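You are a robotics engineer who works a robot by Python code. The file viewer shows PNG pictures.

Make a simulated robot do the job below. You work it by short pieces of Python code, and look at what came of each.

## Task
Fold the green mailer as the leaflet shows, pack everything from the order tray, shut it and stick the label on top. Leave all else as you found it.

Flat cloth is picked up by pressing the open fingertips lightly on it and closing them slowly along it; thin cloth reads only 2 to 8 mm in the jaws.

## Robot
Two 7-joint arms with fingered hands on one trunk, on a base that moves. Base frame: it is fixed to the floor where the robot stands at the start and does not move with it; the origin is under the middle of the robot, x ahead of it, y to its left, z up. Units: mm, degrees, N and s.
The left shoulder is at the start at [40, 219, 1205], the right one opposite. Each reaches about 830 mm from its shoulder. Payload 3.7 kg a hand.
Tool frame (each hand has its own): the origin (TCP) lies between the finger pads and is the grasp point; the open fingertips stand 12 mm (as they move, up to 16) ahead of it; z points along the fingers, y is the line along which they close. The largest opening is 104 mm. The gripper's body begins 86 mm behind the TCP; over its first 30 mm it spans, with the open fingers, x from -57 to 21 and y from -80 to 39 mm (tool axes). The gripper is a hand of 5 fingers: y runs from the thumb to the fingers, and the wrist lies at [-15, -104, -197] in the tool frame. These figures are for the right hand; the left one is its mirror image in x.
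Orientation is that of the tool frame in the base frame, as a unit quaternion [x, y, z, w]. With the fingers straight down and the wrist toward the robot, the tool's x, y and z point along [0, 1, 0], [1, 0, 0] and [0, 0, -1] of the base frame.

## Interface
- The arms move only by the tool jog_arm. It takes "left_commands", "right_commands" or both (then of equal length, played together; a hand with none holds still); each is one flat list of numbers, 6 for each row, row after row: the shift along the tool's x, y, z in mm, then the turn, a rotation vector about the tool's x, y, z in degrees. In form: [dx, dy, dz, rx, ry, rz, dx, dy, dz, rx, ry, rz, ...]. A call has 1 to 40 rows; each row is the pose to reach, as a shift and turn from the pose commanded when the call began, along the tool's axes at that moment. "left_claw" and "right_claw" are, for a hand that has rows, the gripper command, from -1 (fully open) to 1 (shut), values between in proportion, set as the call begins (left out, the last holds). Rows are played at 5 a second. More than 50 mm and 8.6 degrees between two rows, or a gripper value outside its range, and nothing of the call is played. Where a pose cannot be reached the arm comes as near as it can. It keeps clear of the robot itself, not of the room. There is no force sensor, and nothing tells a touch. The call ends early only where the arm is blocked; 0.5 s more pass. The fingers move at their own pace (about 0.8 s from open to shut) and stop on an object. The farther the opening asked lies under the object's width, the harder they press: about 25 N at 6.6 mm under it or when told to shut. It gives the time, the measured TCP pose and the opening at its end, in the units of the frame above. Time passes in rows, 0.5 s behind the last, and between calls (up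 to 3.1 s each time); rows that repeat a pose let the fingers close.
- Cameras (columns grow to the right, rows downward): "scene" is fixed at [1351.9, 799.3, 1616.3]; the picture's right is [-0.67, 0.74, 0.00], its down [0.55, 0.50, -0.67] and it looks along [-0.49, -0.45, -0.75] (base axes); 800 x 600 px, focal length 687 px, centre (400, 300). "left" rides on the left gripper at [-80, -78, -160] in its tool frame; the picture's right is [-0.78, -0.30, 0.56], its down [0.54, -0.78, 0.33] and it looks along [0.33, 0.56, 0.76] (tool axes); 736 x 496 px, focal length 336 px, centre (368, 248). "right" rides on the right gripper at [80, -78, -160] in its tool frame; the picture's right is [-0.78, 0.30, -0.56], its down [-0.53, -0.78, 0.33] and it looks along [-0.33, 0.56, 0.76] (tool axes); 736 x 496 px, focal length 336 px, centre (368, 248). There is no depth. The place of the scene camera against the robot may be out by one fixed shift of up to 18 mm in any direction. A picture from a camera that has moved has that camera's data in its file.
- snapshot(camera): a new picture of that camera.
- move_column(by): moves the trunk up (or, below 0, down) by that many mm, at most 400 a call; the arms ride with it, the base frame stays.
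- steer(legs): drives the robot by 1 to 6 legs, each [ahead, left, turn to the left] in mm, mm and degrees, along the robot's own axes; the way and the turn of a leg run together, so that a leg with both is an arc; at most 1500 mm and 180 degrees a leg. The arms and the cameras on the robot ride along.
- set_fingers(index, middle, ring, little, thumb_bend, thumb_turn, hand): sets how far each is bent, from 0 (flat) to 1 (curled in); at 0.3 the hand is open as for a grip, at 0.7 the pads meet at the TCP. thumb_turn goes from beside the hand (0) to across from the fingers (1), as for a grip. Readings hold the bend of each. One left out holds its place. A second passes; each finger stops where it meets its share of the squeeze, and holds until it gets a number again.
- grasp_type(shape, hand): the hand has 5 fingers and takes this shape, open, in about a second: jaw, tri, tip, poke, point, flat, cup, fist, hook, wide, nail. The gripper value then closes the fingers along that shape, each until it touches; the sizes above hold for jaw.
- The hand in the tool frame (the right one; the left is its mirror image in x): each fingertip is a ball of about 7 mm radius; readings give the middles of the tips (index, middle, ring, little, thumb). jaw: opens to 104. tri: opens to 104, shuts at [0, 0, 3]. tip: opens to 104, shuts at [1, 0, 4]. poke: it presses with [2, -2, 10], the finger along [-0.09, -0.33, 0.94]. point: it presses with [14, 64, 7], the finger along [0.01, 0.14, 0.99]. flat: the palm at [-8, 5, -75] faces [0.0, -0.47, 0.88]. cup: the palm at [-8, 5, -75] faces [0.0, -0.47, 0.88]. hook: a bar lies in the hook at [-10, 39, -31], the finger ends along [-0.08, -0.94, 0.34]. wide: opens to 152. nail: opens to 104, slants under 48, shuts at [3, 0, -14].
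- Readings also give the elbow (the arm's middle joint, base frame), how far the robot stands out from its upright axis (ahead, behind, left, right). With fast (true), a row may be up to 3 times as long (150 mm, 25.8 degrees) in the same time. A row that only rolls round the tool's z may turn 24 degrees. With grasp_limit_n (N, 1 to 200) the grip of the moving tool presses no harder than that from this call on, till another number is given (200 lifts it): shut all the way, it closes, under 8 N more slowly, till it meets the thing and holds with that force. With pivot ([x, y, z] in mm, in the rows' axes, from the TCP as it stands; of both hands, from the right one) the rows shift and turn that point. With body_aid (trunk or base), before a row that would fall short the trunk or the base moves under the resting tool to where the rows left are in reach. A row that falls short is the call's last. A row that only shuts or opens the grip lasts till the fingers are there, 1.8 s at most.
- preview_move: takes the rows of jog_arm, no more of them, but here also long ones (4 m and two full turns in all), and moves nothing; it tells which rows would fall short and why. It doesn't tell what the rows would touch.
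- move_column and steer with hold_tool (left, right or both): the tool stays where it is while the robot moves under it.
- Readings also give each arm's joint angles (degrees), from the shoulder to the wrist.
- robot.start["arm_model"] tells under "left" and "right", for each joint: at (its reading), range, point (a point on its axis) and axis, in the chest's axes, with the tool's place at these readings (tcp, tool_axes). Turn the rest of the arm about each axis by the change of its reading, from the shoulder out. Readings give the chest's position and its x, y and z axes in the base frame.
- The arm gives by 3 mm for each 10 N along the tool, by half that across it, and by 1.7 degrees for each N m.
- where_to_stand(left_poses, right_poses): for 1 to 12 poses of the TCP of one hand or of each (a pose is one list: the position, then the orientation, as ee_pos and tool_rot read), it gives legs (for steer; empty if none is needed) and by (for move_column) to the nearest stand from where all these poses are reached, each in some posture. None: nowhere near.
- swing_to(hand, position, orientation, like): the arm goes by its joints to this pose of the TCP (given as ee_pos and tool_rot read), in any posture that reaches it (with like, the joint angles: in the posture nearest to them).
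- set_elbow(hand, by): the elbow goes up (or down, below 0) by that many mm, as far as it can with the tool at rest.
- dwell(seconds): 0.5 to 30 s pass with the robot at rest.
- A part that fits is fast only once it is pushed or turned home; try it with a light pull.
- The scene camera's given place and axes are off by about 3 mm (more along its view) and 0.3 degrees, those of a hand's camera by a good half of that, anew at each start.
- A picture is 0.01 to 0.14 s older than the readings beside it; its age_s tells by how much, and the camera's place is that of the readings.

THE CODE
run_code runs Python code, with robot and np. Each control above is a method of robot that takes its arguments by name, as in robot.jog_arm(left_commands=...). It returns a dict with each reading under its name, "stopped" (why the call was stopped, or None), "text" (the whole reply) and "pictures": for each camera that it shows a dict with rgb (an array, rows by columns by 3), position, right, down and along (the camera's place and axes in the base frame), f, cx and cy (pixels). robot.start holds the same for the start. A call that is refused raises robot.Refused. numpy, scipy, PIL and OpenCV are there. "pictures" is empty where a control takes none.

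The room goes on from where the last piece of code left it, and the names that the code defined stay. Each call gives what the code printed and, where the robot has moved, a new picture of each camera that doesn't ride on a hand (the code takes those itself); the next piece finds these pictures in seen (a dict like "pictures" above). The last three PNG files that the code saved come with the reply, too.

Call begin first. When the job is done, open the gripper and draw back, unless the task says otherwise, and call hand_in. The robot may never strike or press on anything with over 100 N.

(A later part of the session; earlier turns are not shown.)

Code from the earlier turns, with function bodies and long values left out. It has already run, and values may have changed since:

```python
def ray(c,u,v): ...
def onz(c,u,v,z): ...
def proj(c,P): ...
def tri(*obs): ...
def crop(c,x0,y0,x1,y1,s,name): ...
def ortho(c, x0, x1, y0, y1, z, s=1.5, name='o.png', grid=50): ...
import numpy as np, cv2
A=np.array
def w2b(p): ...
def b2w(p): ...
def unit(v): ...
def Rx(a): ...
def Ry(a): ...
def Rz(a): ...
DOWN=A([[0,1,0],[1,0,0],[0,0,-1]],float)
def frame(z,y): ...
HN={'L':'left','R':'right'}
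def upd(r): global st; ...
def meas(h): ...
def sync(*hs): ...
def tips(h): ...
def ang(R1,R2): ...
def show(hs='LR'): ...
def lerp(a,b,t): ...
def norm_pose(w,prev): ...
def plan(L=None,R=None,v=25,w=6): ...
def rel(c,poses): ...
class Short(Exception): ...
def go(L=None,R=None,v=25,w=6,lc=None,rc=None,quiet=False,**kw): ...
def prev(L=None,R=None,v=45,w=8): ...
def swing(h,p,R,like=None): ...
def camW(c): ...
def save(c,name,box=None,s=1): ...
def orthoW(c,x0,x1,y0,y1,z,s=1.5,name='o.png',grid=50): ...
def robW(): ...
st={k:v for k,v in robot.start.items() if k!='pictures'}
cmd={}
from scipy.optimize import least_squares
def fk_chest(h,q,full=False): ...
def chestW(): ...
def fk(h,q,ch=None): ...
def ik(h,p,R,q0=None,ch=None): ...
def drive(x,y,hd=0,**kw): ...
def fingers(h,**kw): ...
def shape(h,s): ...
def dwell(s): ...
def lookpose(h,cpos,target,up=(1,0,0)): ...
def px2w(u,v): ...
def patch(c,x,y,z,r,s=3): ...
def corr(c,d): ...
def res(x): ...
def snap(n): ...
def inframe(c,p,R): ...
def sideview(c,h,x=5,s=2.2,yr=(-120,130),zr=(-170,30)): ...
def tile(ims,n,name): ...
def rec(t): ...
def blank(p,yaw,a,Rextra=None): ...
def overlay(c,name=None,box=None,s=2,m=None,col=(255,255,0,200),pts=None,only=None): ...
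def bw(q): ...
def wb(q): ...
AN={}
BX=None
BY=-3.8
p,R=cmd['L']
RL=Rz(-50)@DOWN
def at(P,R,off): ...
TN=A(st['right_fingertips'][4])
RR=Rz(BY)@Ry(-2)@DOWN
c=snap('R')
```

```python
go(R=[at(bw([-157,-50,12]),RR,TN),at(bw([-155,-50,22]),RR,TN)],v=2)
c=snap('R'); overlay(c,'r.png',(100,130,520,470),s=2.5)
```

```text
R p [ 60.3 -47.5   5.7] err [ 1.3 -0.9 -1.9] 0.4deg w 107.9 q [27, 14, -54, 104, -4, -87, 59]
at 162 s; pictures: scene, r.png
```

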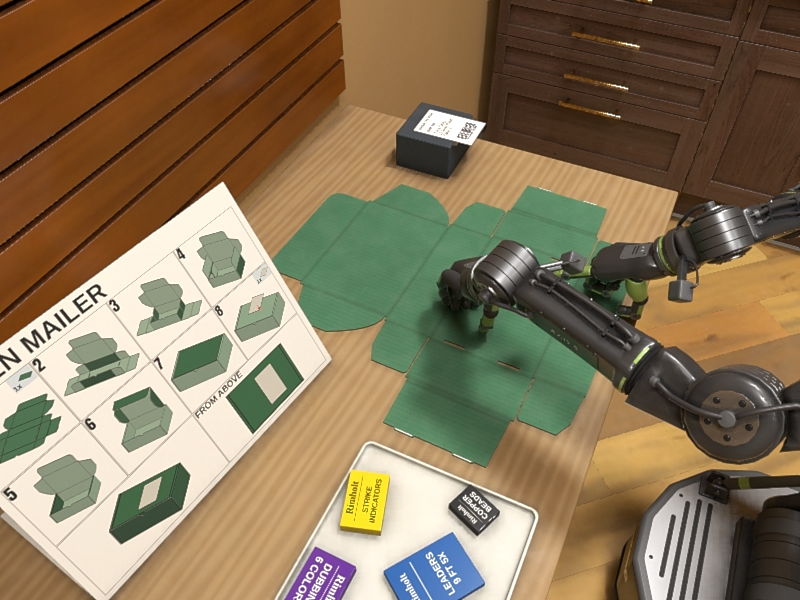

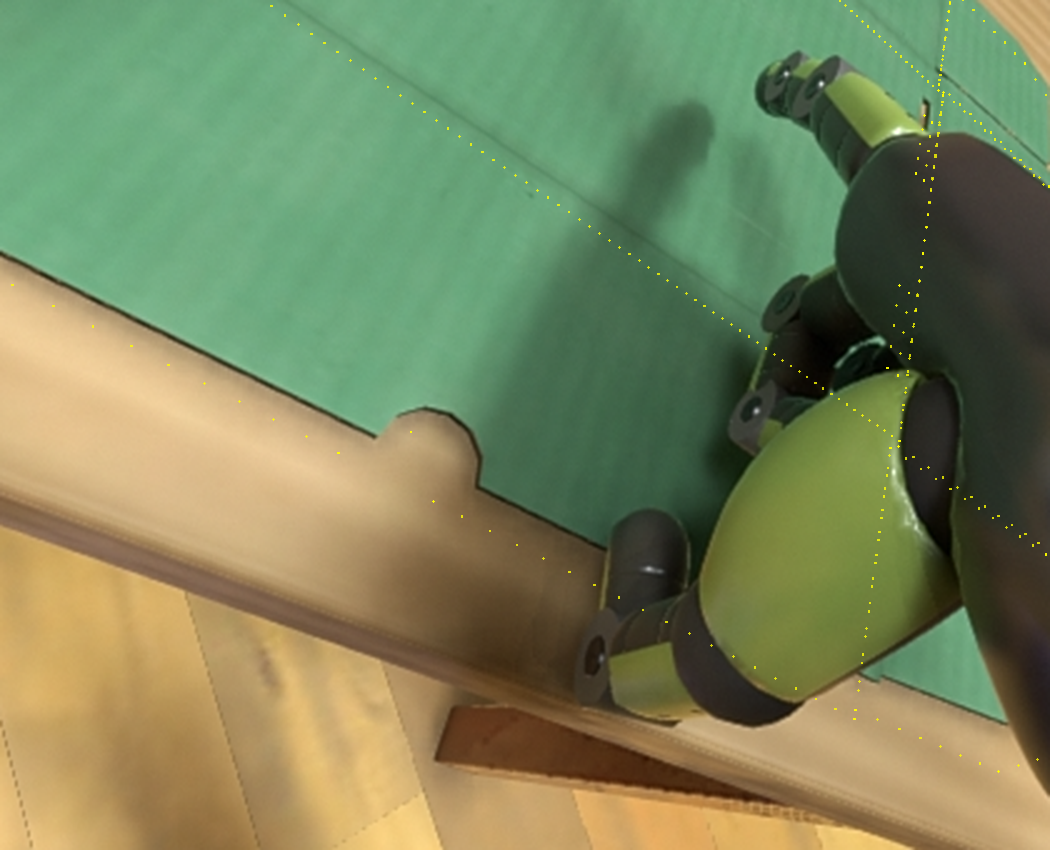

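```python
def fitflat(c,bp,by,keys=None):
    # fit pose of blank outline to green mask edges
    pass
go(R=[cmd['R'][0]+[0,-40,60]],L=[cmd['L'][0]+[-40,60,70]],quiet=True)
shape('R','flat');shape('L','flat');dwell(1)
print(st['right_fingertips'],st['left_fingertips'])
FM={'R':A(st['right_fingertips'][1]),'L':A(st['left_fingertips'][1])}
BP=A([197,-6.5]);BY=-1.8
RR=Rz(15)@DOWN;RL=Rz(-15)@DOWN
go(R=[at([260,-110,50],RR,FM['R'])],L=[at([260,100,50],RL,FM['L'])],v=30,w=8)
for z in [20,12,9,6,3]:
    go(R=[at([260,-110,z],RR,FM['R'])],L=[at([260,100,z],RL,FM['L'])],v=10,quiet=True)
    for h in 'LR': print(z,h,(meas(h)[0]-cmd[h][0]).round(1),tips(h)[:,2].round(1))
overlay(snap('S'),'s.png',(250,130,700,520),2)
```

```text
[[12.1, 95.9, -24.5], [-11.5, 105.6, -20.3], [-32.8, 98.4, -24.0], [-55.1, 75.3, -36.4], [40.7, 56.9, -47.7]] [[-11.8, 96.2, -24.6], [11.4, 106.3, -18.8], [32.8, 97.2, -23.9], [55.4, 76.3, -36.2], [-42.1, 56.3, -46.6]]
L p [155.2 115.6  30.3] err [ 0.8 -0.9 -0.9] 0.5deg w 0.0 q [35, 24, -39, 92, 26, -70, 23]
R p [ 155.6 -128.1   27.9] err [ 0.5 -1.9 -1.8] 0.4deg w 96.2 q [38, 25, -45, 91, 26, -69, 28]
20 L [-1.1  0.3  0.2] [25.7 19.7 24.6 36.8 48.7]
20 R [ 2.  -1.2 -1.5] [22.7 18.6 22.4 35.  45.7]
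12 L [-0.1  0.4 -0.5] [17.  11.  16.  28.3 39.9]
12 R [ 1.3 -1.8  0.1] [16.3 12.2 16.  28.6 39.3]
9 L [-0.8 -1.4 -0.1] [14.4  8.4 13.3 25.5 37.4]
9 R [ 0.3 -1.6 -1.5] [11.7  6.3 11.4 23.9 34.8]
6 L [-1.5  0.4  0.2] [12.1  6.8 11.1 23.3 34.8]
6 R [ 1.2 -0.5  0.3] [11.4  6.1 11.  23.3 34.1]
3 L [-1.5 -1.   1.6] [11.4  7.6 10.5 22.4 33.8]
3 R [2.9 0.5 2.4] [11.6  6.7 11.4 23.4 33.7]
at 174 s; pictures: scene, s.png
```

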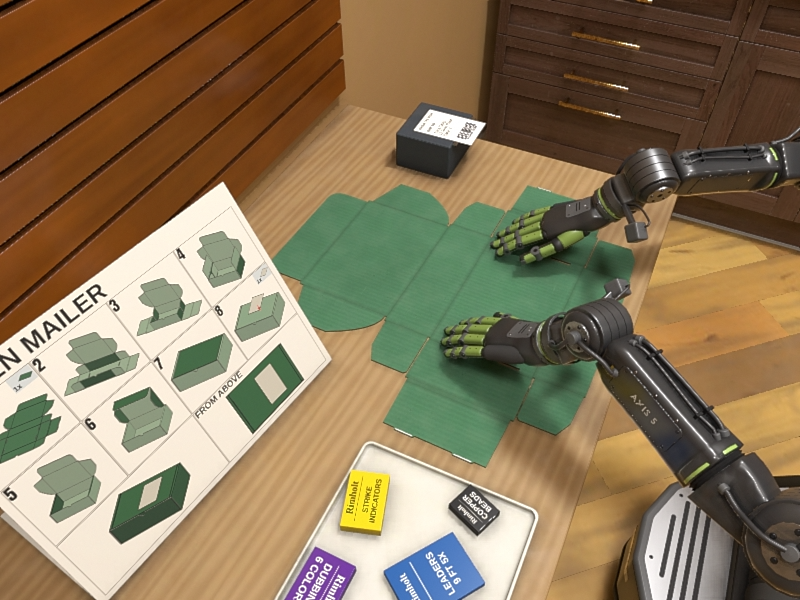

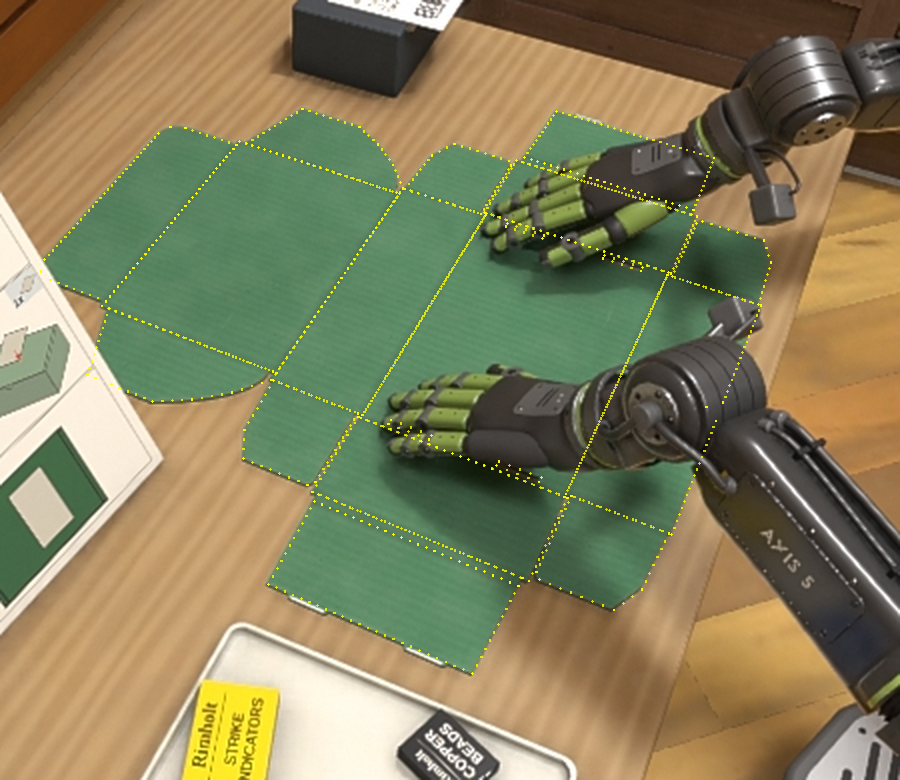

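```python
go(R=[cmd['R'][0]+[-28,0,0]],L=[cmd['L'][0]+[-32,0,0]],v=6)
overlay(snap('S'),'s.png',(250,130,700,520),2)
```

```text
L p [122.2 115.2 -14.5] err [-0.1 -1.3  1.3] 0.6deg w 0.0 q [27, 25, -40, 94, 21, -65, 25]
R p [ 128.5 -126.7  -17.3] err [ 1.4 -0.5  0. ] 0.7deg w 0.0 q [31, 26, -47, 92, 21, -64, 32]
at 175 s; pictures: scene, s.png
```

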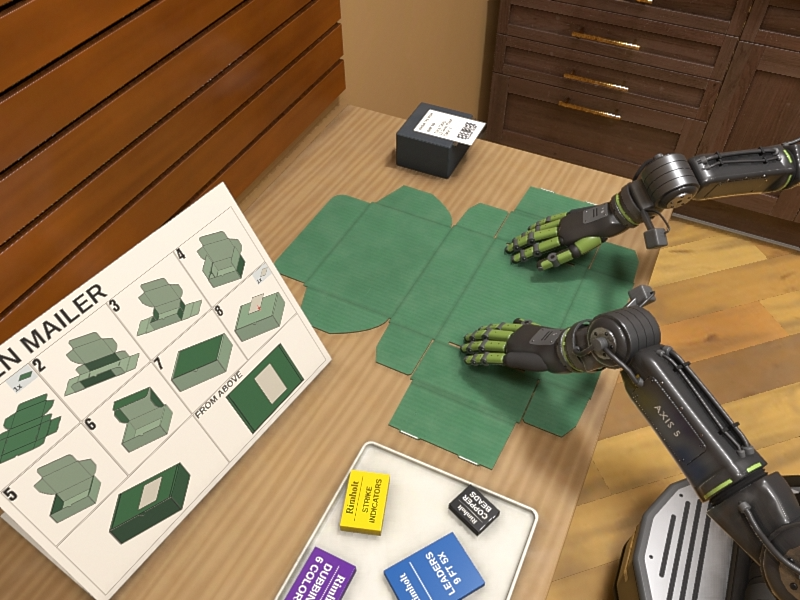

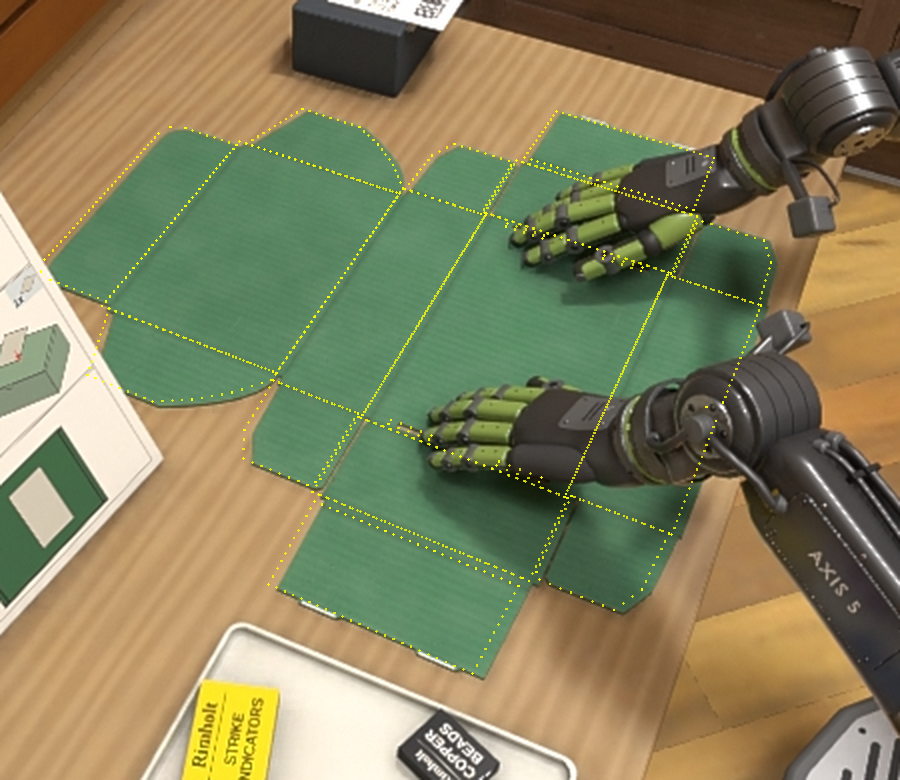

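```python
go(R=[cmd['R'][0]+[0,0,60]],L=[cmd['L'][0]+[0,0,60]],quiet=True)
def setf(h,n=3,**kw):
    for i in range(n):
        old=A(st[HN[h]+'_fingertips']); fingers(h,**kw)
        if i and np.abs(A(st[HN[h]+'_fingertips'])-old).max()<1.5: break
    return A(st[HN[h]+'_fingertips'])
for h in 'LR': print(setf(h,index=.3,middle=.3,ring=.3,little=.3).tolist(),st[HN[h]+'_bend'])
FM={h:A(st[HN[h]+'_fingertips'][1]) for h in 'LR'}
RR=Rz(10)@Ry(-25)@DOWN;RL=Rz(-10)@Ry(-25)@DOWN
go(R=[at([260,-100,50],RR,FM['R'])],L=[at([260,90,50],RL,FM['L'])],v=30,w=8)
for z in [20,11,8,5,2]:
    go(R=[at([260,-100,z],RR,FM['R'])],L=[at([260,90,z],RL,FM['L'])],v=10,quiet=True)
    for h in 'LR': print(z,h,(meas(h)[0]-cmd[h][0]).round(1),tips(h)[:,2].round(1))
go(R=[cmd['R'][0]+[-30,0,0]],L=[cmd['L'][0]+[-30,0,0]],v=6)
overlay(snap('S'),'s.png',(250,130,700,520),2)
```

```text
[[-5.5, 57.3, 2.7], [10.5, 58.6, 4.1], [27.6, 59.2, -0.4], [46.6, 54.5, -17.8], [-41.0, 56.1, -47.2]] [0.31, 0.3, 0.3, 0.33, 0.34, 0.21]
[[6.4, 59.3, 3.2], [-10.4, 60.0, 4.2], [-28.6, 59.7, -0.5], [-47.3, 54.4, -17.9], [40.7, 56.9, -47.7]] [0.3, 0.3, 0.3, 0.34, 0.34, 0.21]
L p [202.5  87.6  27.2] err [-1.7 -1.5 -1.8] 0.6deg w 46.0 q [26, 18, -37, 89, -2, -45, 36]
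R p [ 203.  -100.2   27.2] err [ 0.1 -0.7 -1.2] 0.4deg w 45.2 q [28, 19, -42, 89, -6, -46, 44]
20 L [-2.4  1.  -1.3] [19.1 18.4 22.7 35.3 64.1]
20 R [ 1.6 -1.4 -0.3] [20.4 19.8 24.  36.8 65.4]
11 L [-0.9  0.8 -0.2] [11.1 10.4 14.7 28.9 56.1]
11 R [ 0.4 -2.2 -0.3] [11.3 10.8 15.  27.9 56.3]
8 L [-1.6  1.   0.4] [ 9.4  9.1 12.3 26.5 53.9]
8 R [ 1.  -2.7  0.6] [ 9.3  8.7 12.9 25.7 54.3]
5 L [-1.6 -0.4  2.4] [ 8.7  7.2 11.6 25.7 53.1]
5 R [ 0.7 -2.5  1.7] [ 7.1  6.5 11.5 24.3 52.4]
2 L [-0.6 -1.4  4.7] [ 8.1  8.3 11.4 25.3 52.6]
2 R [ 1.3 -1.9  4.7] [ 5.6  8.6 12.1 24.7 53. ]
L p [175.2  89.8 -12.7] err [1.  0.6 6.3] 0.9deg w 46.9 q [19, 18, -36, 88, -10, -38, 40]
R p [ 175.2 -100.6  -15.3] err [ 2.3 -1.1  4.3] 1.3deg w 45.8 q [21, 19, -42, 87, -15, -40, 49]
at 191 s; pictures: scene, s.png
```

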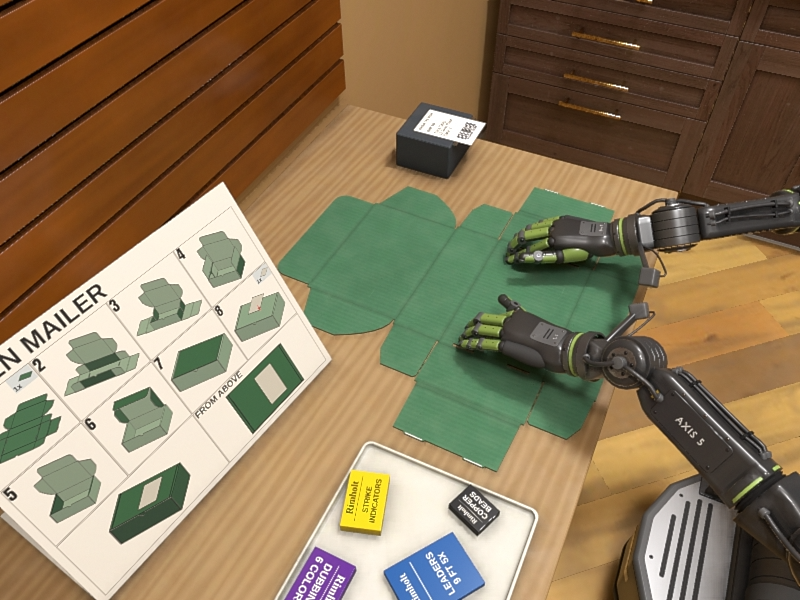

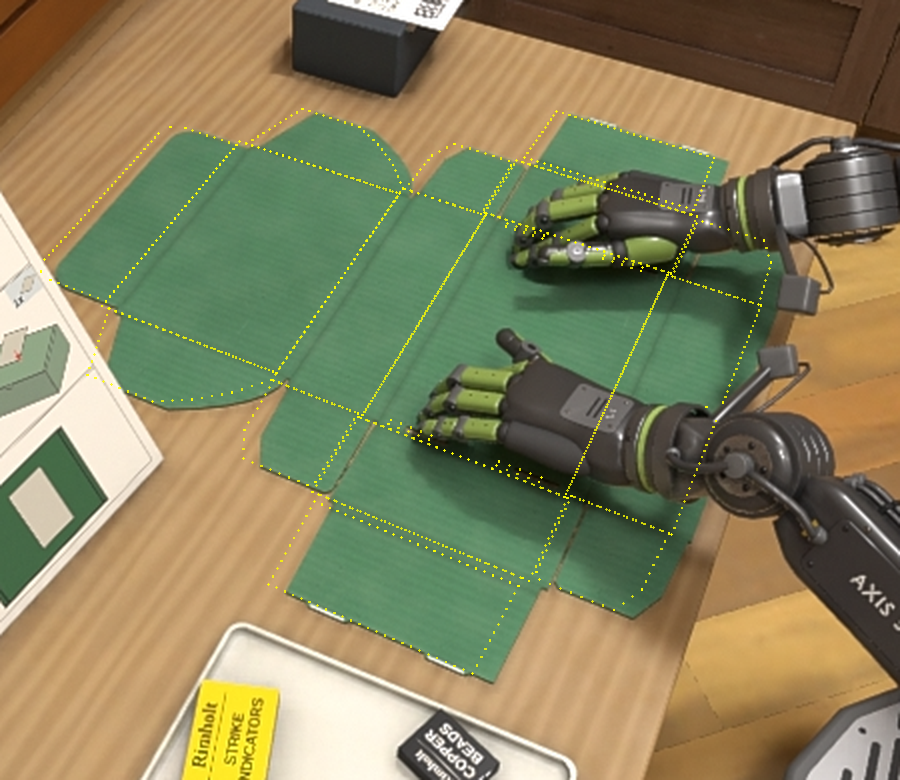

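```python
from scipy import ndimage as ndi
def greenmask(c):
    im=c['rgb'].astype('f4'); return ((im[...,1]-np.maximum(im[...,0],im[...,2]*1.0))/(im.sum(2)+20))
def woodmask(c):
    im=c['rgb'].astype('f4'); return (im[...,0]-im[...,1])/(im.sum(2)+20)
def projN(c,P):
    d=P-c['position']; z=d@c['along']; return np.stack([c['cx']+c['f']*(d@c['right'])/z,c['cy']+c['f']*(d@c['down'])/z],-1),z
def edgepts(m,keys,step=6):
    out=[]
    for k in keys:
        P=m[k]; cen=P.mean(0)
        for a,b in zip(P,np.roll(P,-1,0)):
            L=np.linalg.norm(b-a); n=max(1,int(round(L/step)))
            for t in (np.arange(n)+.5)/n: out.append((k,a+(b-a)*t,(b-a)/L,cen))
    return out
def fit(cs,names,keys=None,rng=(14,7,4,3),verbose=True):
    # fit named parameters (x,y,yaw, or fold angles) on green/not-green outlines
    global BP,BY,AN
    def get(): return A([BP[0] if n=='x' else BP[1] if n=='y' else BY if n=='yaw' else AN.get(n,0.) for n in names],float)
    def mk(v):
        d=dict(zip(names,v)); a={**AN,**{k:d[k] for k in d if k not in('x','y','yaw')}}
        return blank([d.get('x',BP[0]),d.get('y',BP[1])],d.get('yaw',BY),a,BX),d,a
    v=get(); G=[ndi.gaussian_filter(woodmask(c),.6) for c in cs]
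    for r_ in rng:
        m=mk(v)[0]; ks=keys or [k for k in m if k[0]!='_' and not k.startswith('slot') and k not in('sL','sR')]
        M=[]
        for ci,c in enumerate(cs):
            for k,P,tn,cen in edgepts(m,ks):
                (u,u2,uc),z=projN(c,A([P,P+tn,cen]))
                if z[0]<30: continue
                t=unit(u2-u); n=A([t[1],-t[0]]); n=n if n@(u-uc)>0 else -n
                ss=np.arange(-r_-2,r_+2.01,.5); q=u+ss[:,None]*n-0.5
                if q.min()<0 or q[:,0].max()>G[ci].shape[1]-1 or q[:,1].max()>G[ci].shape[0]-1: continue
                g=ndi.map_coordinates(G[ci],[q[:,1],q[:,0]],order=1)
                dg=g[8:]-g[:-8]; ok=(g[:-8]<-0.09)&(g[8:]>0.035)
                if not ok.any(): continue
                i=np.argmax(dg*ok); seg=g[i:i+9]; mid=(seg[0]+seg[-1])/2; j=np.argmax(seg>mid); sv=ss[i+j-1]+.5*(mid-seg[j-1])/(seg[j]-seg[j-1])
                M.append((ci,k,np.linalg.inv(m['_'+k])@np.r_[P,1],u+sv*n,n))
        v0=v.copy()
        def f(v):
            m=mk(v)[0]
            return np.r_[[ (proj(cs[ci],(m['_'+k]@Pl)[:3])-u)@n for ci,k,Pl,u,n in M],(v-v0)*0.05]
        s=least_squares(f,v,loss='cauchy',f_scale=max(.7,r_/5)); v=s.x
    _,d,a=mk(v); BP=A([d.get('x',BP[0]),d.get('y',BP[1])]); BY=d.get('yaw',BY); AN=a
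    if verbose: print('fit',{k:round(float(x),1) for k,x in d.items()},'n',len(M),'med',np.median(np.abs(s.fun[:len(M)])).round(2))
fit([snap('S')],['x','y','yaw'])
go(R=[cmd['R'][0]+[0,-20,50]],L=[cmd['L'][0]+[0,20,50]],quiet=True)
go(R=[at([335,-130,40],RR,FM['R']),at([335,-130,15],RR,FM['R'])],L=[at([335,120,40],RL,FM['L']),at([335,120,15],RL,FM['L'])],v=25,quiet=True)
go(R=[at([335,-130,4],RR,FM['R'])],L=[at([335,120,4],RL,FM['L'])],v=5)
for v in (2,4,10):
    go(R=[cmd['R'][0]+[-40,0,0]],L=[cmd['L'][0]+[-40,0,0]],v=v)
    fit([snap('S')],['x','y','yaw'])
```

```text
fit {'x': 183.4, 'y': -5.6, 'yaw': -1.7} n 308 med 0.25
L p [278.5 120.9 -16.5] err [-0.6  1.8  0.5] 0.4deg w 45.5 q [36, 14, -37, 60, 4, -26, 31]
R p [ 278.3 -132.3  -16.8] err [ 0.4 -2.8  0.8] 0.7deg w 45.2 q [37, 14, -43, 60, -3, -27, 42]
L p [240.6 119.3 -14.1] err [1.4 0.1 2.9] 0.5deg w 47.4 q [29, 17, -36, 73, 0, -31, 34]
R p [ 240.7 -130.9  -14.3] err [ 2.8 -1.4  3.3] 0.9deg w 43.4 q [30, 18, -41, 73, -5, -32, 43]
fit {'x': 173.3, 'y': -8.3, 'yaw': -1.2} n 300 med 0.28
L p [198.5 119.7 -14.1] err [-0.7  0.5  2.9] 0.2deg w 46.6 q [22, 19, -34, 84, -3, -35, 35]
R p [ 198.5 -130.3  -16.1] err [ 0.6 -0.8  1.5] 1.0deg w 43.3 q [24, 21, -41, 83, -9, -36, 46]
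fit {'x': 167.9, 'y': -8.8, 'yaw': -1.5} n 318 med 0.28
L p [156.9 121.  -16.3] err [-2.2  1.8  0.7] 0.2deg w 45.8 q [15, 22, -34, 93, -6, -38, 38]
R p [ 159.8 -130.2  -17.6] err [ 1.9 -0.7 -0. ] 0.7deg w 43.8 q [18, 23, -40, 92, -12, -39, 47]
fit {'x': 156.3, 'y': -10.4, 'yaw': -0.5} n 325 med 0.28
at 204 s; pictures: scene
```

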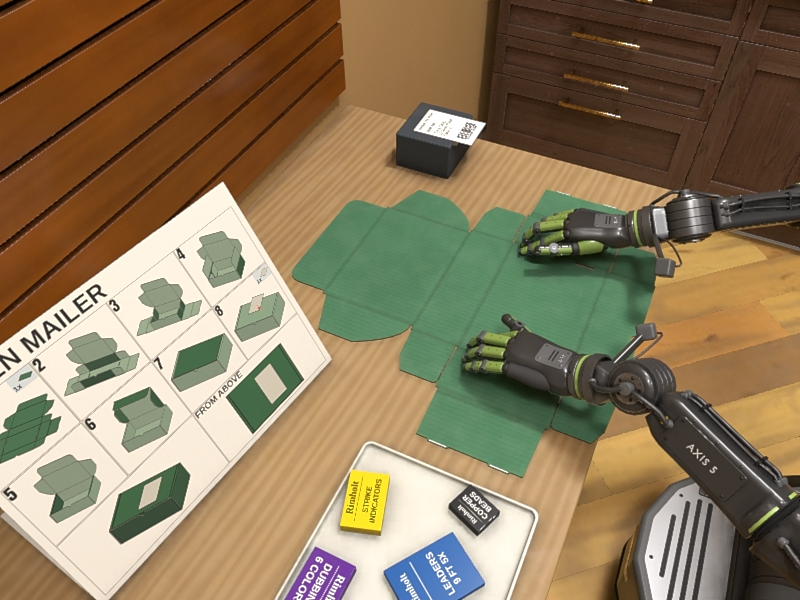

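```python
def stroke(x0,x1,v=8,z=3.5):
    go(R=[cmd['R'][0]+[0,0,40]],L=[cmd['L'][0]+[0,0,40]],quiet=True)
    go(R=[at([x0,-130,40],RR,FM['R']),at([x0,-130,15],RR,FM['R'])],L=[at([x0,110,40],RL,FM['L']),at([x0,110,15],RL,FM['L'])],v=30,quiet=True)
    go(R=[at([x0,-130,z],RR,FM['R'])],L=[at([x0,110,z],RL,FM['L'])],v=5,quiet=True)
    go(R=[at([x1,-130,z],RR,FM['R'])],L=[at([x1,110,z],RL,FM['L'])],v=v)
    fit([snap('S')],['x','y','yaw'])
stroke(330,210)
```

```text
L p [153.9 107.8 -15.5] err [-0.2 -1.4  2. ] 0.4deg w 45.7 q [14, 20, -33, 93, -7, -39, 36]
R p [ 154.4 -131.   -17. ] err [ 1.5 -1.4  1.1] 0.8deg w 42.4 q [16, 22, -38, 93, -12, -40, 45]
fit {'x': 179.9, 'y': -9.5, 'yaw': -1.5} n 119 med 0.5
at 212 s; pictures: scene
```

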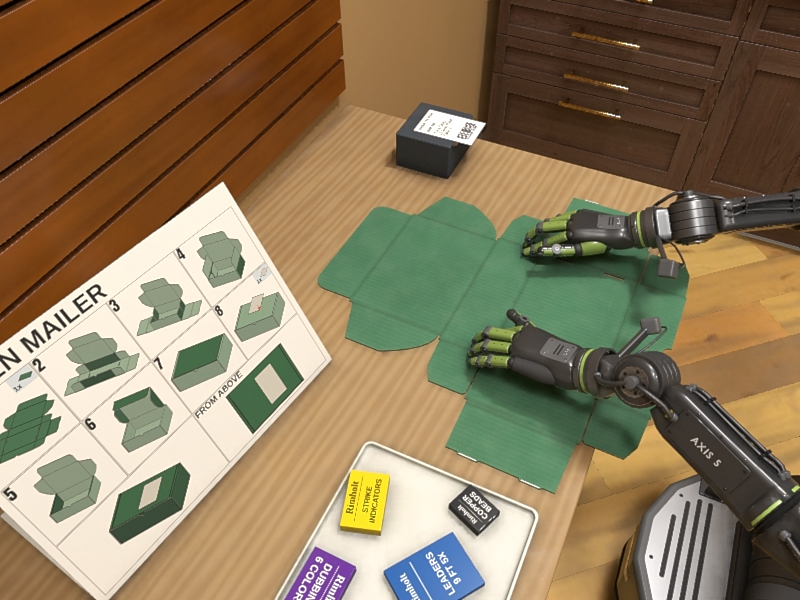

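```python
BP=A([107,-12.]);BY=0
c=snap('S');fit([c],['x','y','yaw']);overlay(c,'s.png',(300,150,720,520),2)
```

```text
fit {'x': 108.0, 'y': -7.7, 'yaw': -1.4} n 311 med 0.32
at 212 s; pictures: s.png
```

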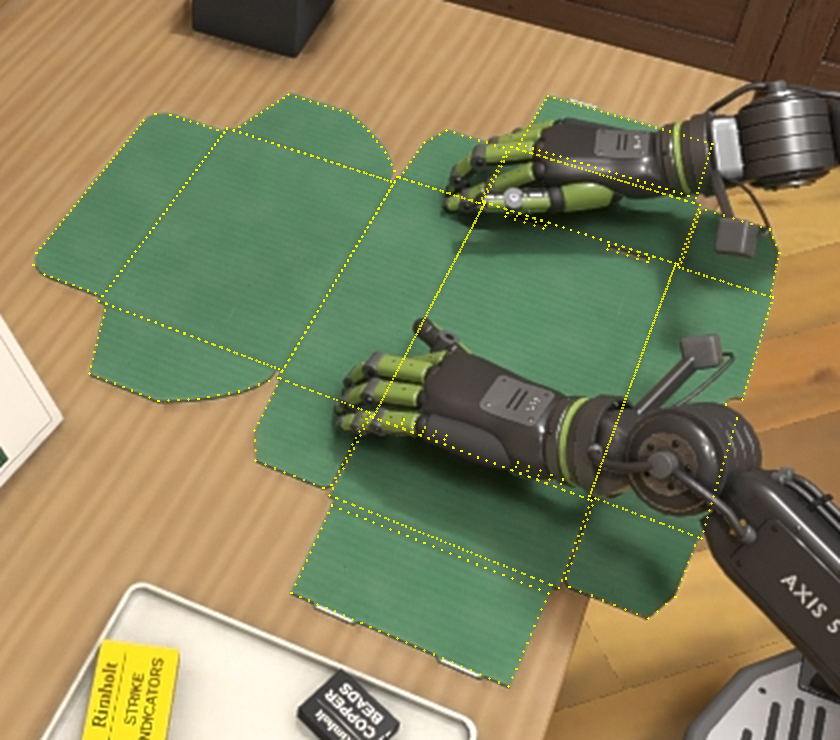

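```python
go(R=[cmd['R'][0]+[0,-30,70]],L=[cmd['L'][0]+[0,0,60]],quiet=True)
RH=Rz(-45)@Ry(-5)@DOWN
go(R=[([10,-230,110],Ry(-15)@DOWN)],L=[at(bw([25,50,50]),RH,FM['L'])],v=30,w=8)
go(L=[at(bw([25,50,14]),RH,FM['L'])],v=20,quiet=True);go(L=[at(bw([25,50,4.5]),RH,FM['L'])],v=5)
def hookthumb(h,cl=0.3):
    shape(h,'nail'); go(**{h:[None],h.lower()+'c':cl},quiet=True); dwell(1)
    t=setf(h,n=5,index=0,middle=0,ring=0,little=0); print(t.tolist()); return t[4]
TN=hookthumb('R')
RT=Rz(BY)@Ry(-15)@DOWN
def fpt(th,r=66,y=-70,off=8.7):
    t=np.radians(th); return bw([-81-r*np.cos(t)-off*np.sin(t),y,1+r*np.sin(t)-off*np.cos(t)])
go(R=[at(bw([-180,-100,60]),RT,TN),at(bw([-180,-70,-14]),RT,TN)],v=20); print(tips('R').round(0))
go(R=[at(fpt(-5),RT,TN)],v=8)
c=snap('R'); overlay(c,'r.png',s=1.5)
```

```text
L p [86.4 75.6 48.9] err [ 1.1 -0.3 -0.1] 0.3deg w 45.7 q [35, 35, -47, 104, 48, -60, 2]
R p [  10.  -231.4  108.3] err [-0.  -1.4 -1.7] 0.5deg w 45.3 q [4, 47, -26, 139, 7, -77, 50]
L p [86.2 76.   6.8] err [0.9 0.2 3.3] 0.6deg w 45.7 q [32, 34, -49, 99, 46, -53, 0]
[[12.3, 96.4, -24.3], [-11.2, 106.0, -20.3], [-32.7, 96.8, -23.8], [-53.2, 76.1, -36.4], [1.3, -26.2, -15.1]]
R p [-46.5 -76.4 -25.1] err [-1.9 -1.2 -3.3] 0.5deg w 107.8 q [-1, 21, -54, 119, -34, -75, 62]
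[[  41.  -66.   23.]
 [  50.  -90.   22.]
 [  40. -111.   23.]
 [  16. -131.   30.]
 [ -76.  -74.  -17.]]
R p [ -7.9 -76.2 -23.7] err [ 2.6 -0.2 -2.5] 0.5deg w 108.7 q [3, 20, -51, 115, -29, -73, 60]
at 232 s; pictures: scene, r.png
```

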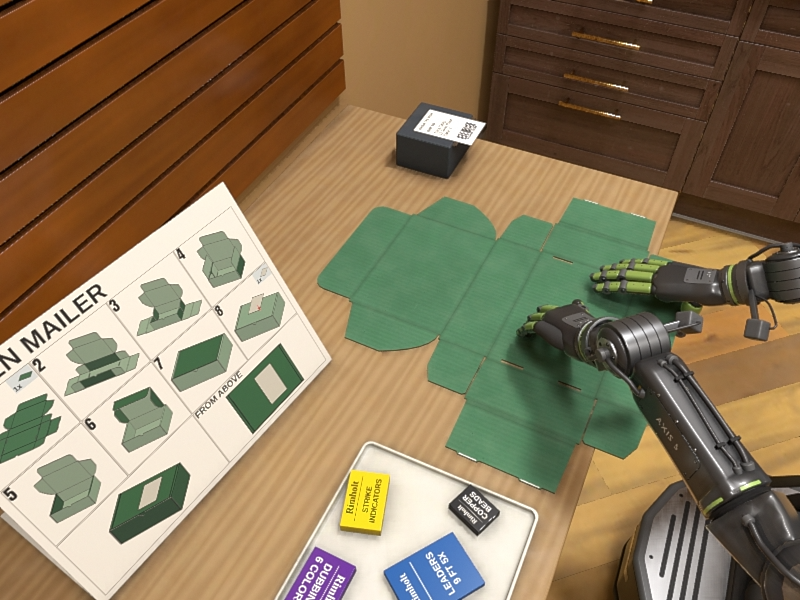

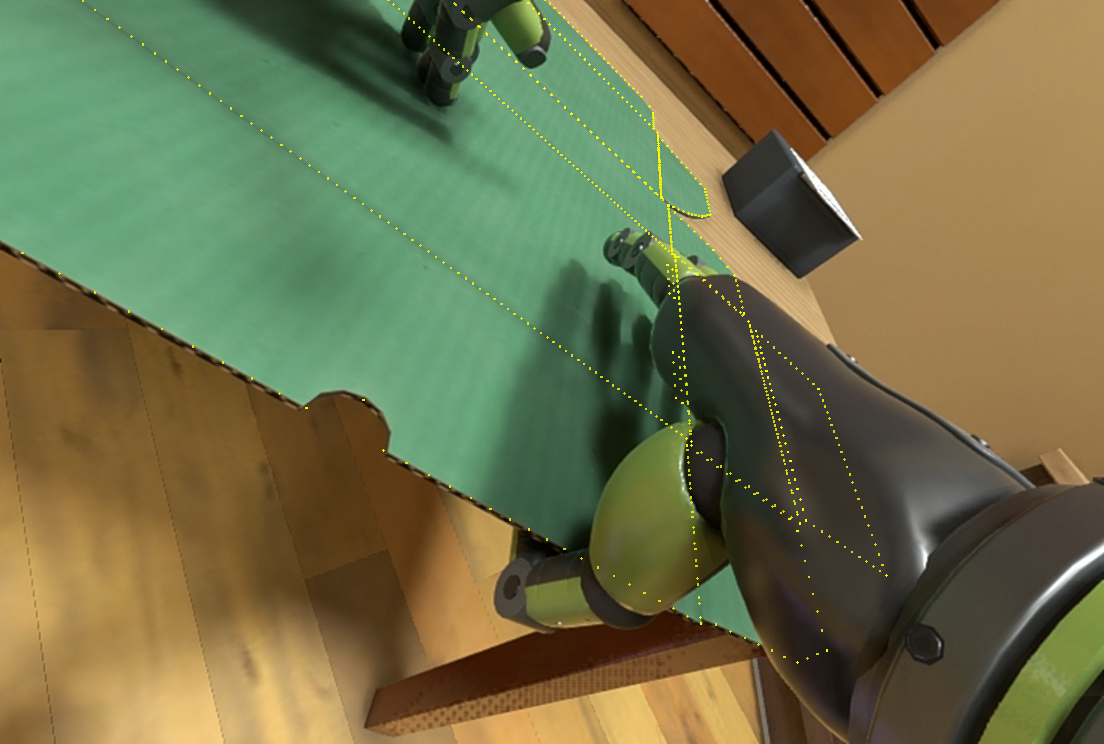

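```python
def arc(f,a,b,step=6): return [f(t) for t in np.linspace(a,b,max(2,int(abs(b-a)/step)+1))[1:]]
go(R=[at(p,RT,TN) for p in arc(fpt,-5,45)],v=10)
AN['f']=43; c=snap('S'); fit([c],['x','y','yaw','f']); i1=overlay(c,None,(420,180,720,520),2)
go(R=[at(p,RT,TN) for p in arc(fpt,45,0)],v=10)
c=snap('S'); AN['f']=20; i2=overlay(c,None,(420,180,720,520),2); tile([i1,i2],2,'t.png')
overlay(snap('R'),'r.png',s=1.5)
```

```text
R p [  3.3 -77.8  30.7] err [ 1.7 -1.5 -3. ] 0.7deg w 110.6 q [8, 18, -50, 122, -24, -81, 53]
fit {'x': 115.8, 'y': -6.3, 'yaw': -0.6, 'f': 21.2} n 257 med 0.42
R p [ -1.8 -78.2 -18.5] err [ 0.9 -1.3 -3. ] 0.5deg w 107.8 q [5, 20, -51, 115, -28, -74, 59]
at 237 s; pictures: scene, t.png, r.png
```

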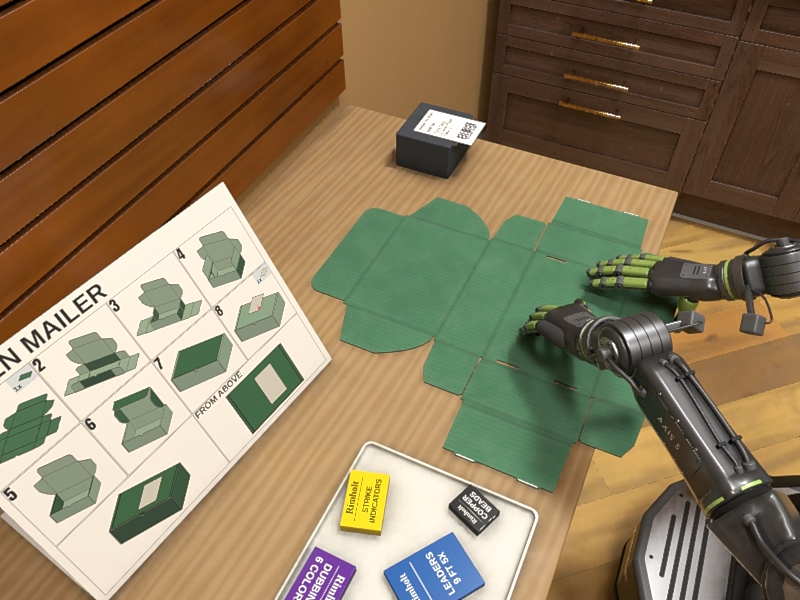

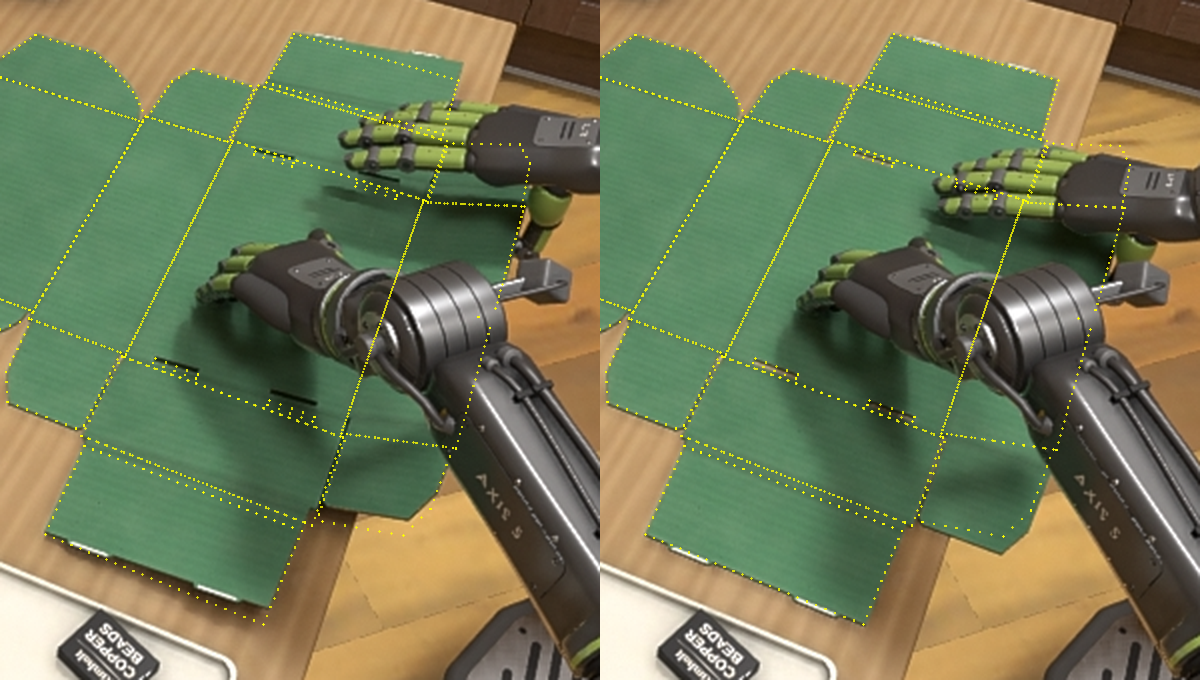

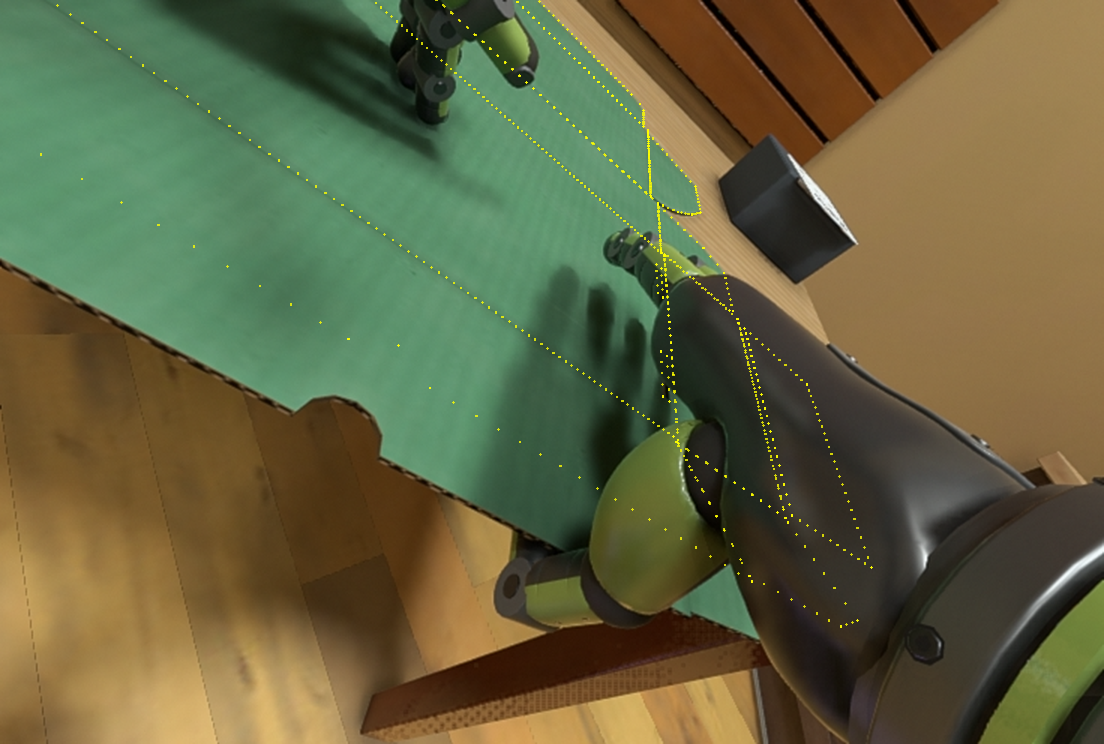

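```python
print(st['left_fingertips'])
AN['f']=0
go(L=[cmd['L'][0]+[0,0,50]],quiet=True)
shape('L','jaw'); go(L=[None],lc=0.6,quiet=True); dwell(1); print(st['left_fingertips'])
RH=Rz(-75)@DOWN
print(ik('L',bw([-45,50,10]),RH))
go(L=[(bw([-45,55,50]),RH)],v=25,w=8)
go(L=[bw([-45,55,20]),],v=20,quiet=True);go(L=[bw([-45,55,9])],v=5); print(tips('L').round(1))
go(R=[at(p,RT,TN) for p in arc(fpt,0,50)],v=10)
AN['f']=45; c=snap('S'); fit([c],['x','y','yaw','f']); i1=overlay(c,None,(420,180,720,520),2); i3=overlay(snap('L'),None,s=1)
go(R=[at(p,RT,TN) for p in arc(fpt,50,0)],v=10)
c=snap('S'); AN['f']=15;c2=snap('R');fit([c,c2],['x','y','yaw','f']); i2=overlay(c,None,(420,180,720,520),2); tile([i1,i2],2,'t.png')
tile([i3,overlay(c2,None,s=1)],2,'r.png')
```

```text
[[-5.7, 59.3, 3.6], [14.5, 58.3, 2.3], [28.0, 59.4, -0.6], [46.7, 53.4, -16.4], [-41.0, 56.1, -47.2]]
[[-6.2, 17.1, 3.5], [10.7, 16.6, 3.9], [26.3, 17.6, 0.2], [42.3, 19.8, -11.6], [-0.2, -17.7, 2.6]]
(array([ 46.9336581 ,  31.17599933, -62.81228402,  87.87951647,  73.4453283 , -57.47929319, -33.0734633 ]), 0.0003178726733668054)
L p [72.1 50.3 48.6] err [ 0.7  1.2 -1.4] 0.6deg w 20.4 q [45, 30, -54, 92, 72, -67, -32]
L p [70.3 48.5 14.6] err [-1.  -0.7  5.6] 0.2deg w 20.9 q [43, 29, -55, 88, 70, -63, -35]
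[[ 68.7  30.3  11.2]
 [ 84.9  35.2  10.7]
 [100.3  38.2  14.3]
 [116.3  40.3  26.1]
 [ 65.6  65.5  12. ]]
R p [ 15.1 -78.8  34.6] err [ 0.9 -1.7 -3.6] 0.3deg w 110.7 q [9, 18, -48, 121, -23, -81, 52]
fit {'x': 119.6, 'y': -6.1, 'yaw': 0.6, 'f': 38.7} n 256 med 0.44
R p [  4.2 -80.9 -17.7] err [ 1.7 -1.2 -2.2] 0.3deg w 108.2 q [5, 20, -50, 115, -27, -73, 58]
fit {'x': 119.0, 'y': -6.7, 'yaw': 0.6, 'f': 16.7} n 415 med 0.37
at 249 s; pictures: scene, t.png, r.png
```

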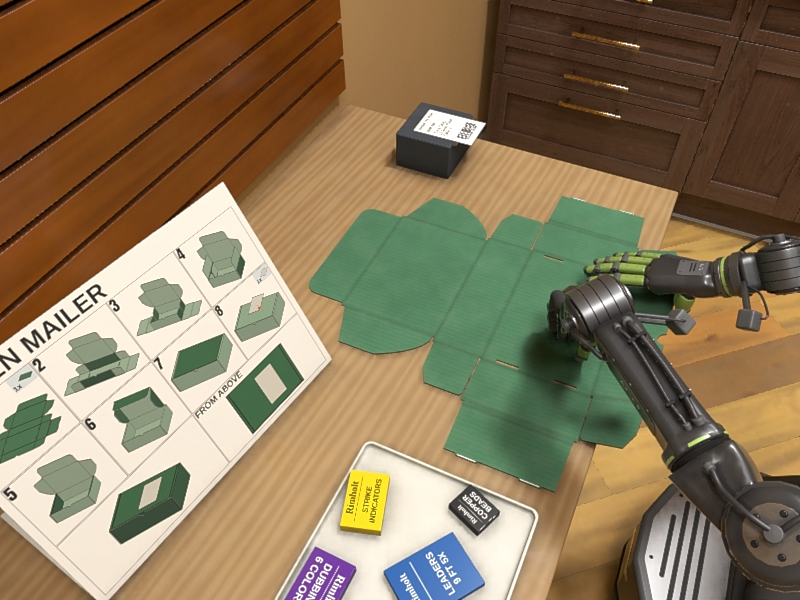

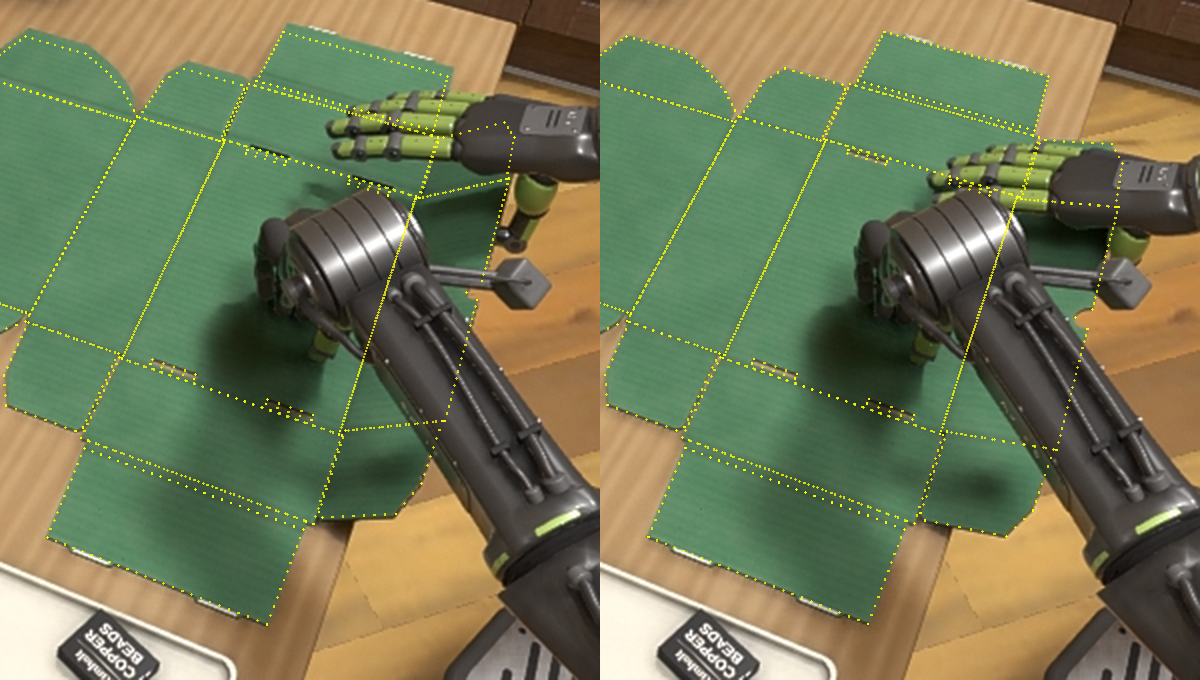

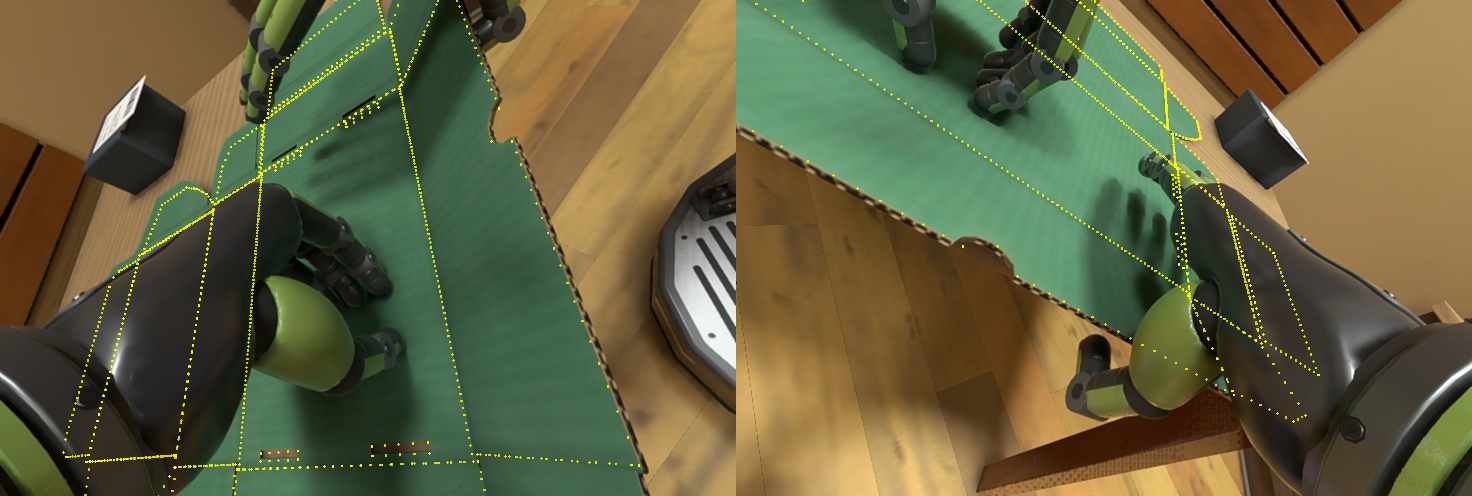

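```python
go(R=[at(fpt(t,y=-50),RT,TN) for t in np.arange(6,97,6)],v=10)
print(wb(tips('R')[4]).round(1))
AN['f']=85; c=snap('S');c2=snap('L'); fit([c,c2],['x','y','yaw','f']); i1=overlay(c,None,(420,180,720,520),1.45); i3=overlay(c2,None,s=1)
go(R=[at(fpt(t,y=-50),RT,TN) for t in np.arange(90,35,-6)],v=10)
c=snap('S'); AN['f']=62;c2=snap('L');fit([c,c2],['x','y','yaw','f']); i2=overlay(c,None,(420,180,720,520),1.45)
tile([i3,i1,overlay(c2,None,s=1),i2],2,'r.png')
```

```text
R p [ 66.  -61.2  56.7] err [ 0.1 -1.6 -3. ] 0.3deg w 111.8 q [17, 12, -46, 114, -18, -82, 49]
[-86.  -52.4  62.7]
fit {'x': 136.4, 'y': -2.6, 'yaw': 7.8, 'f': 73.9} n 399 med 0.38
R p [ 34.9 -72.8  23.1] err [ 0.8  0.2 -1.9] 0.3deg w 108.0 q [11, 16, -47, 116, -22, -78, 52]
fit {'x': 143.9, 'y': -0.8, 'yaw': 11.0, 'f': 44.3} n 405 med 0.38
at 257 s; pictures: scene, r.png
```

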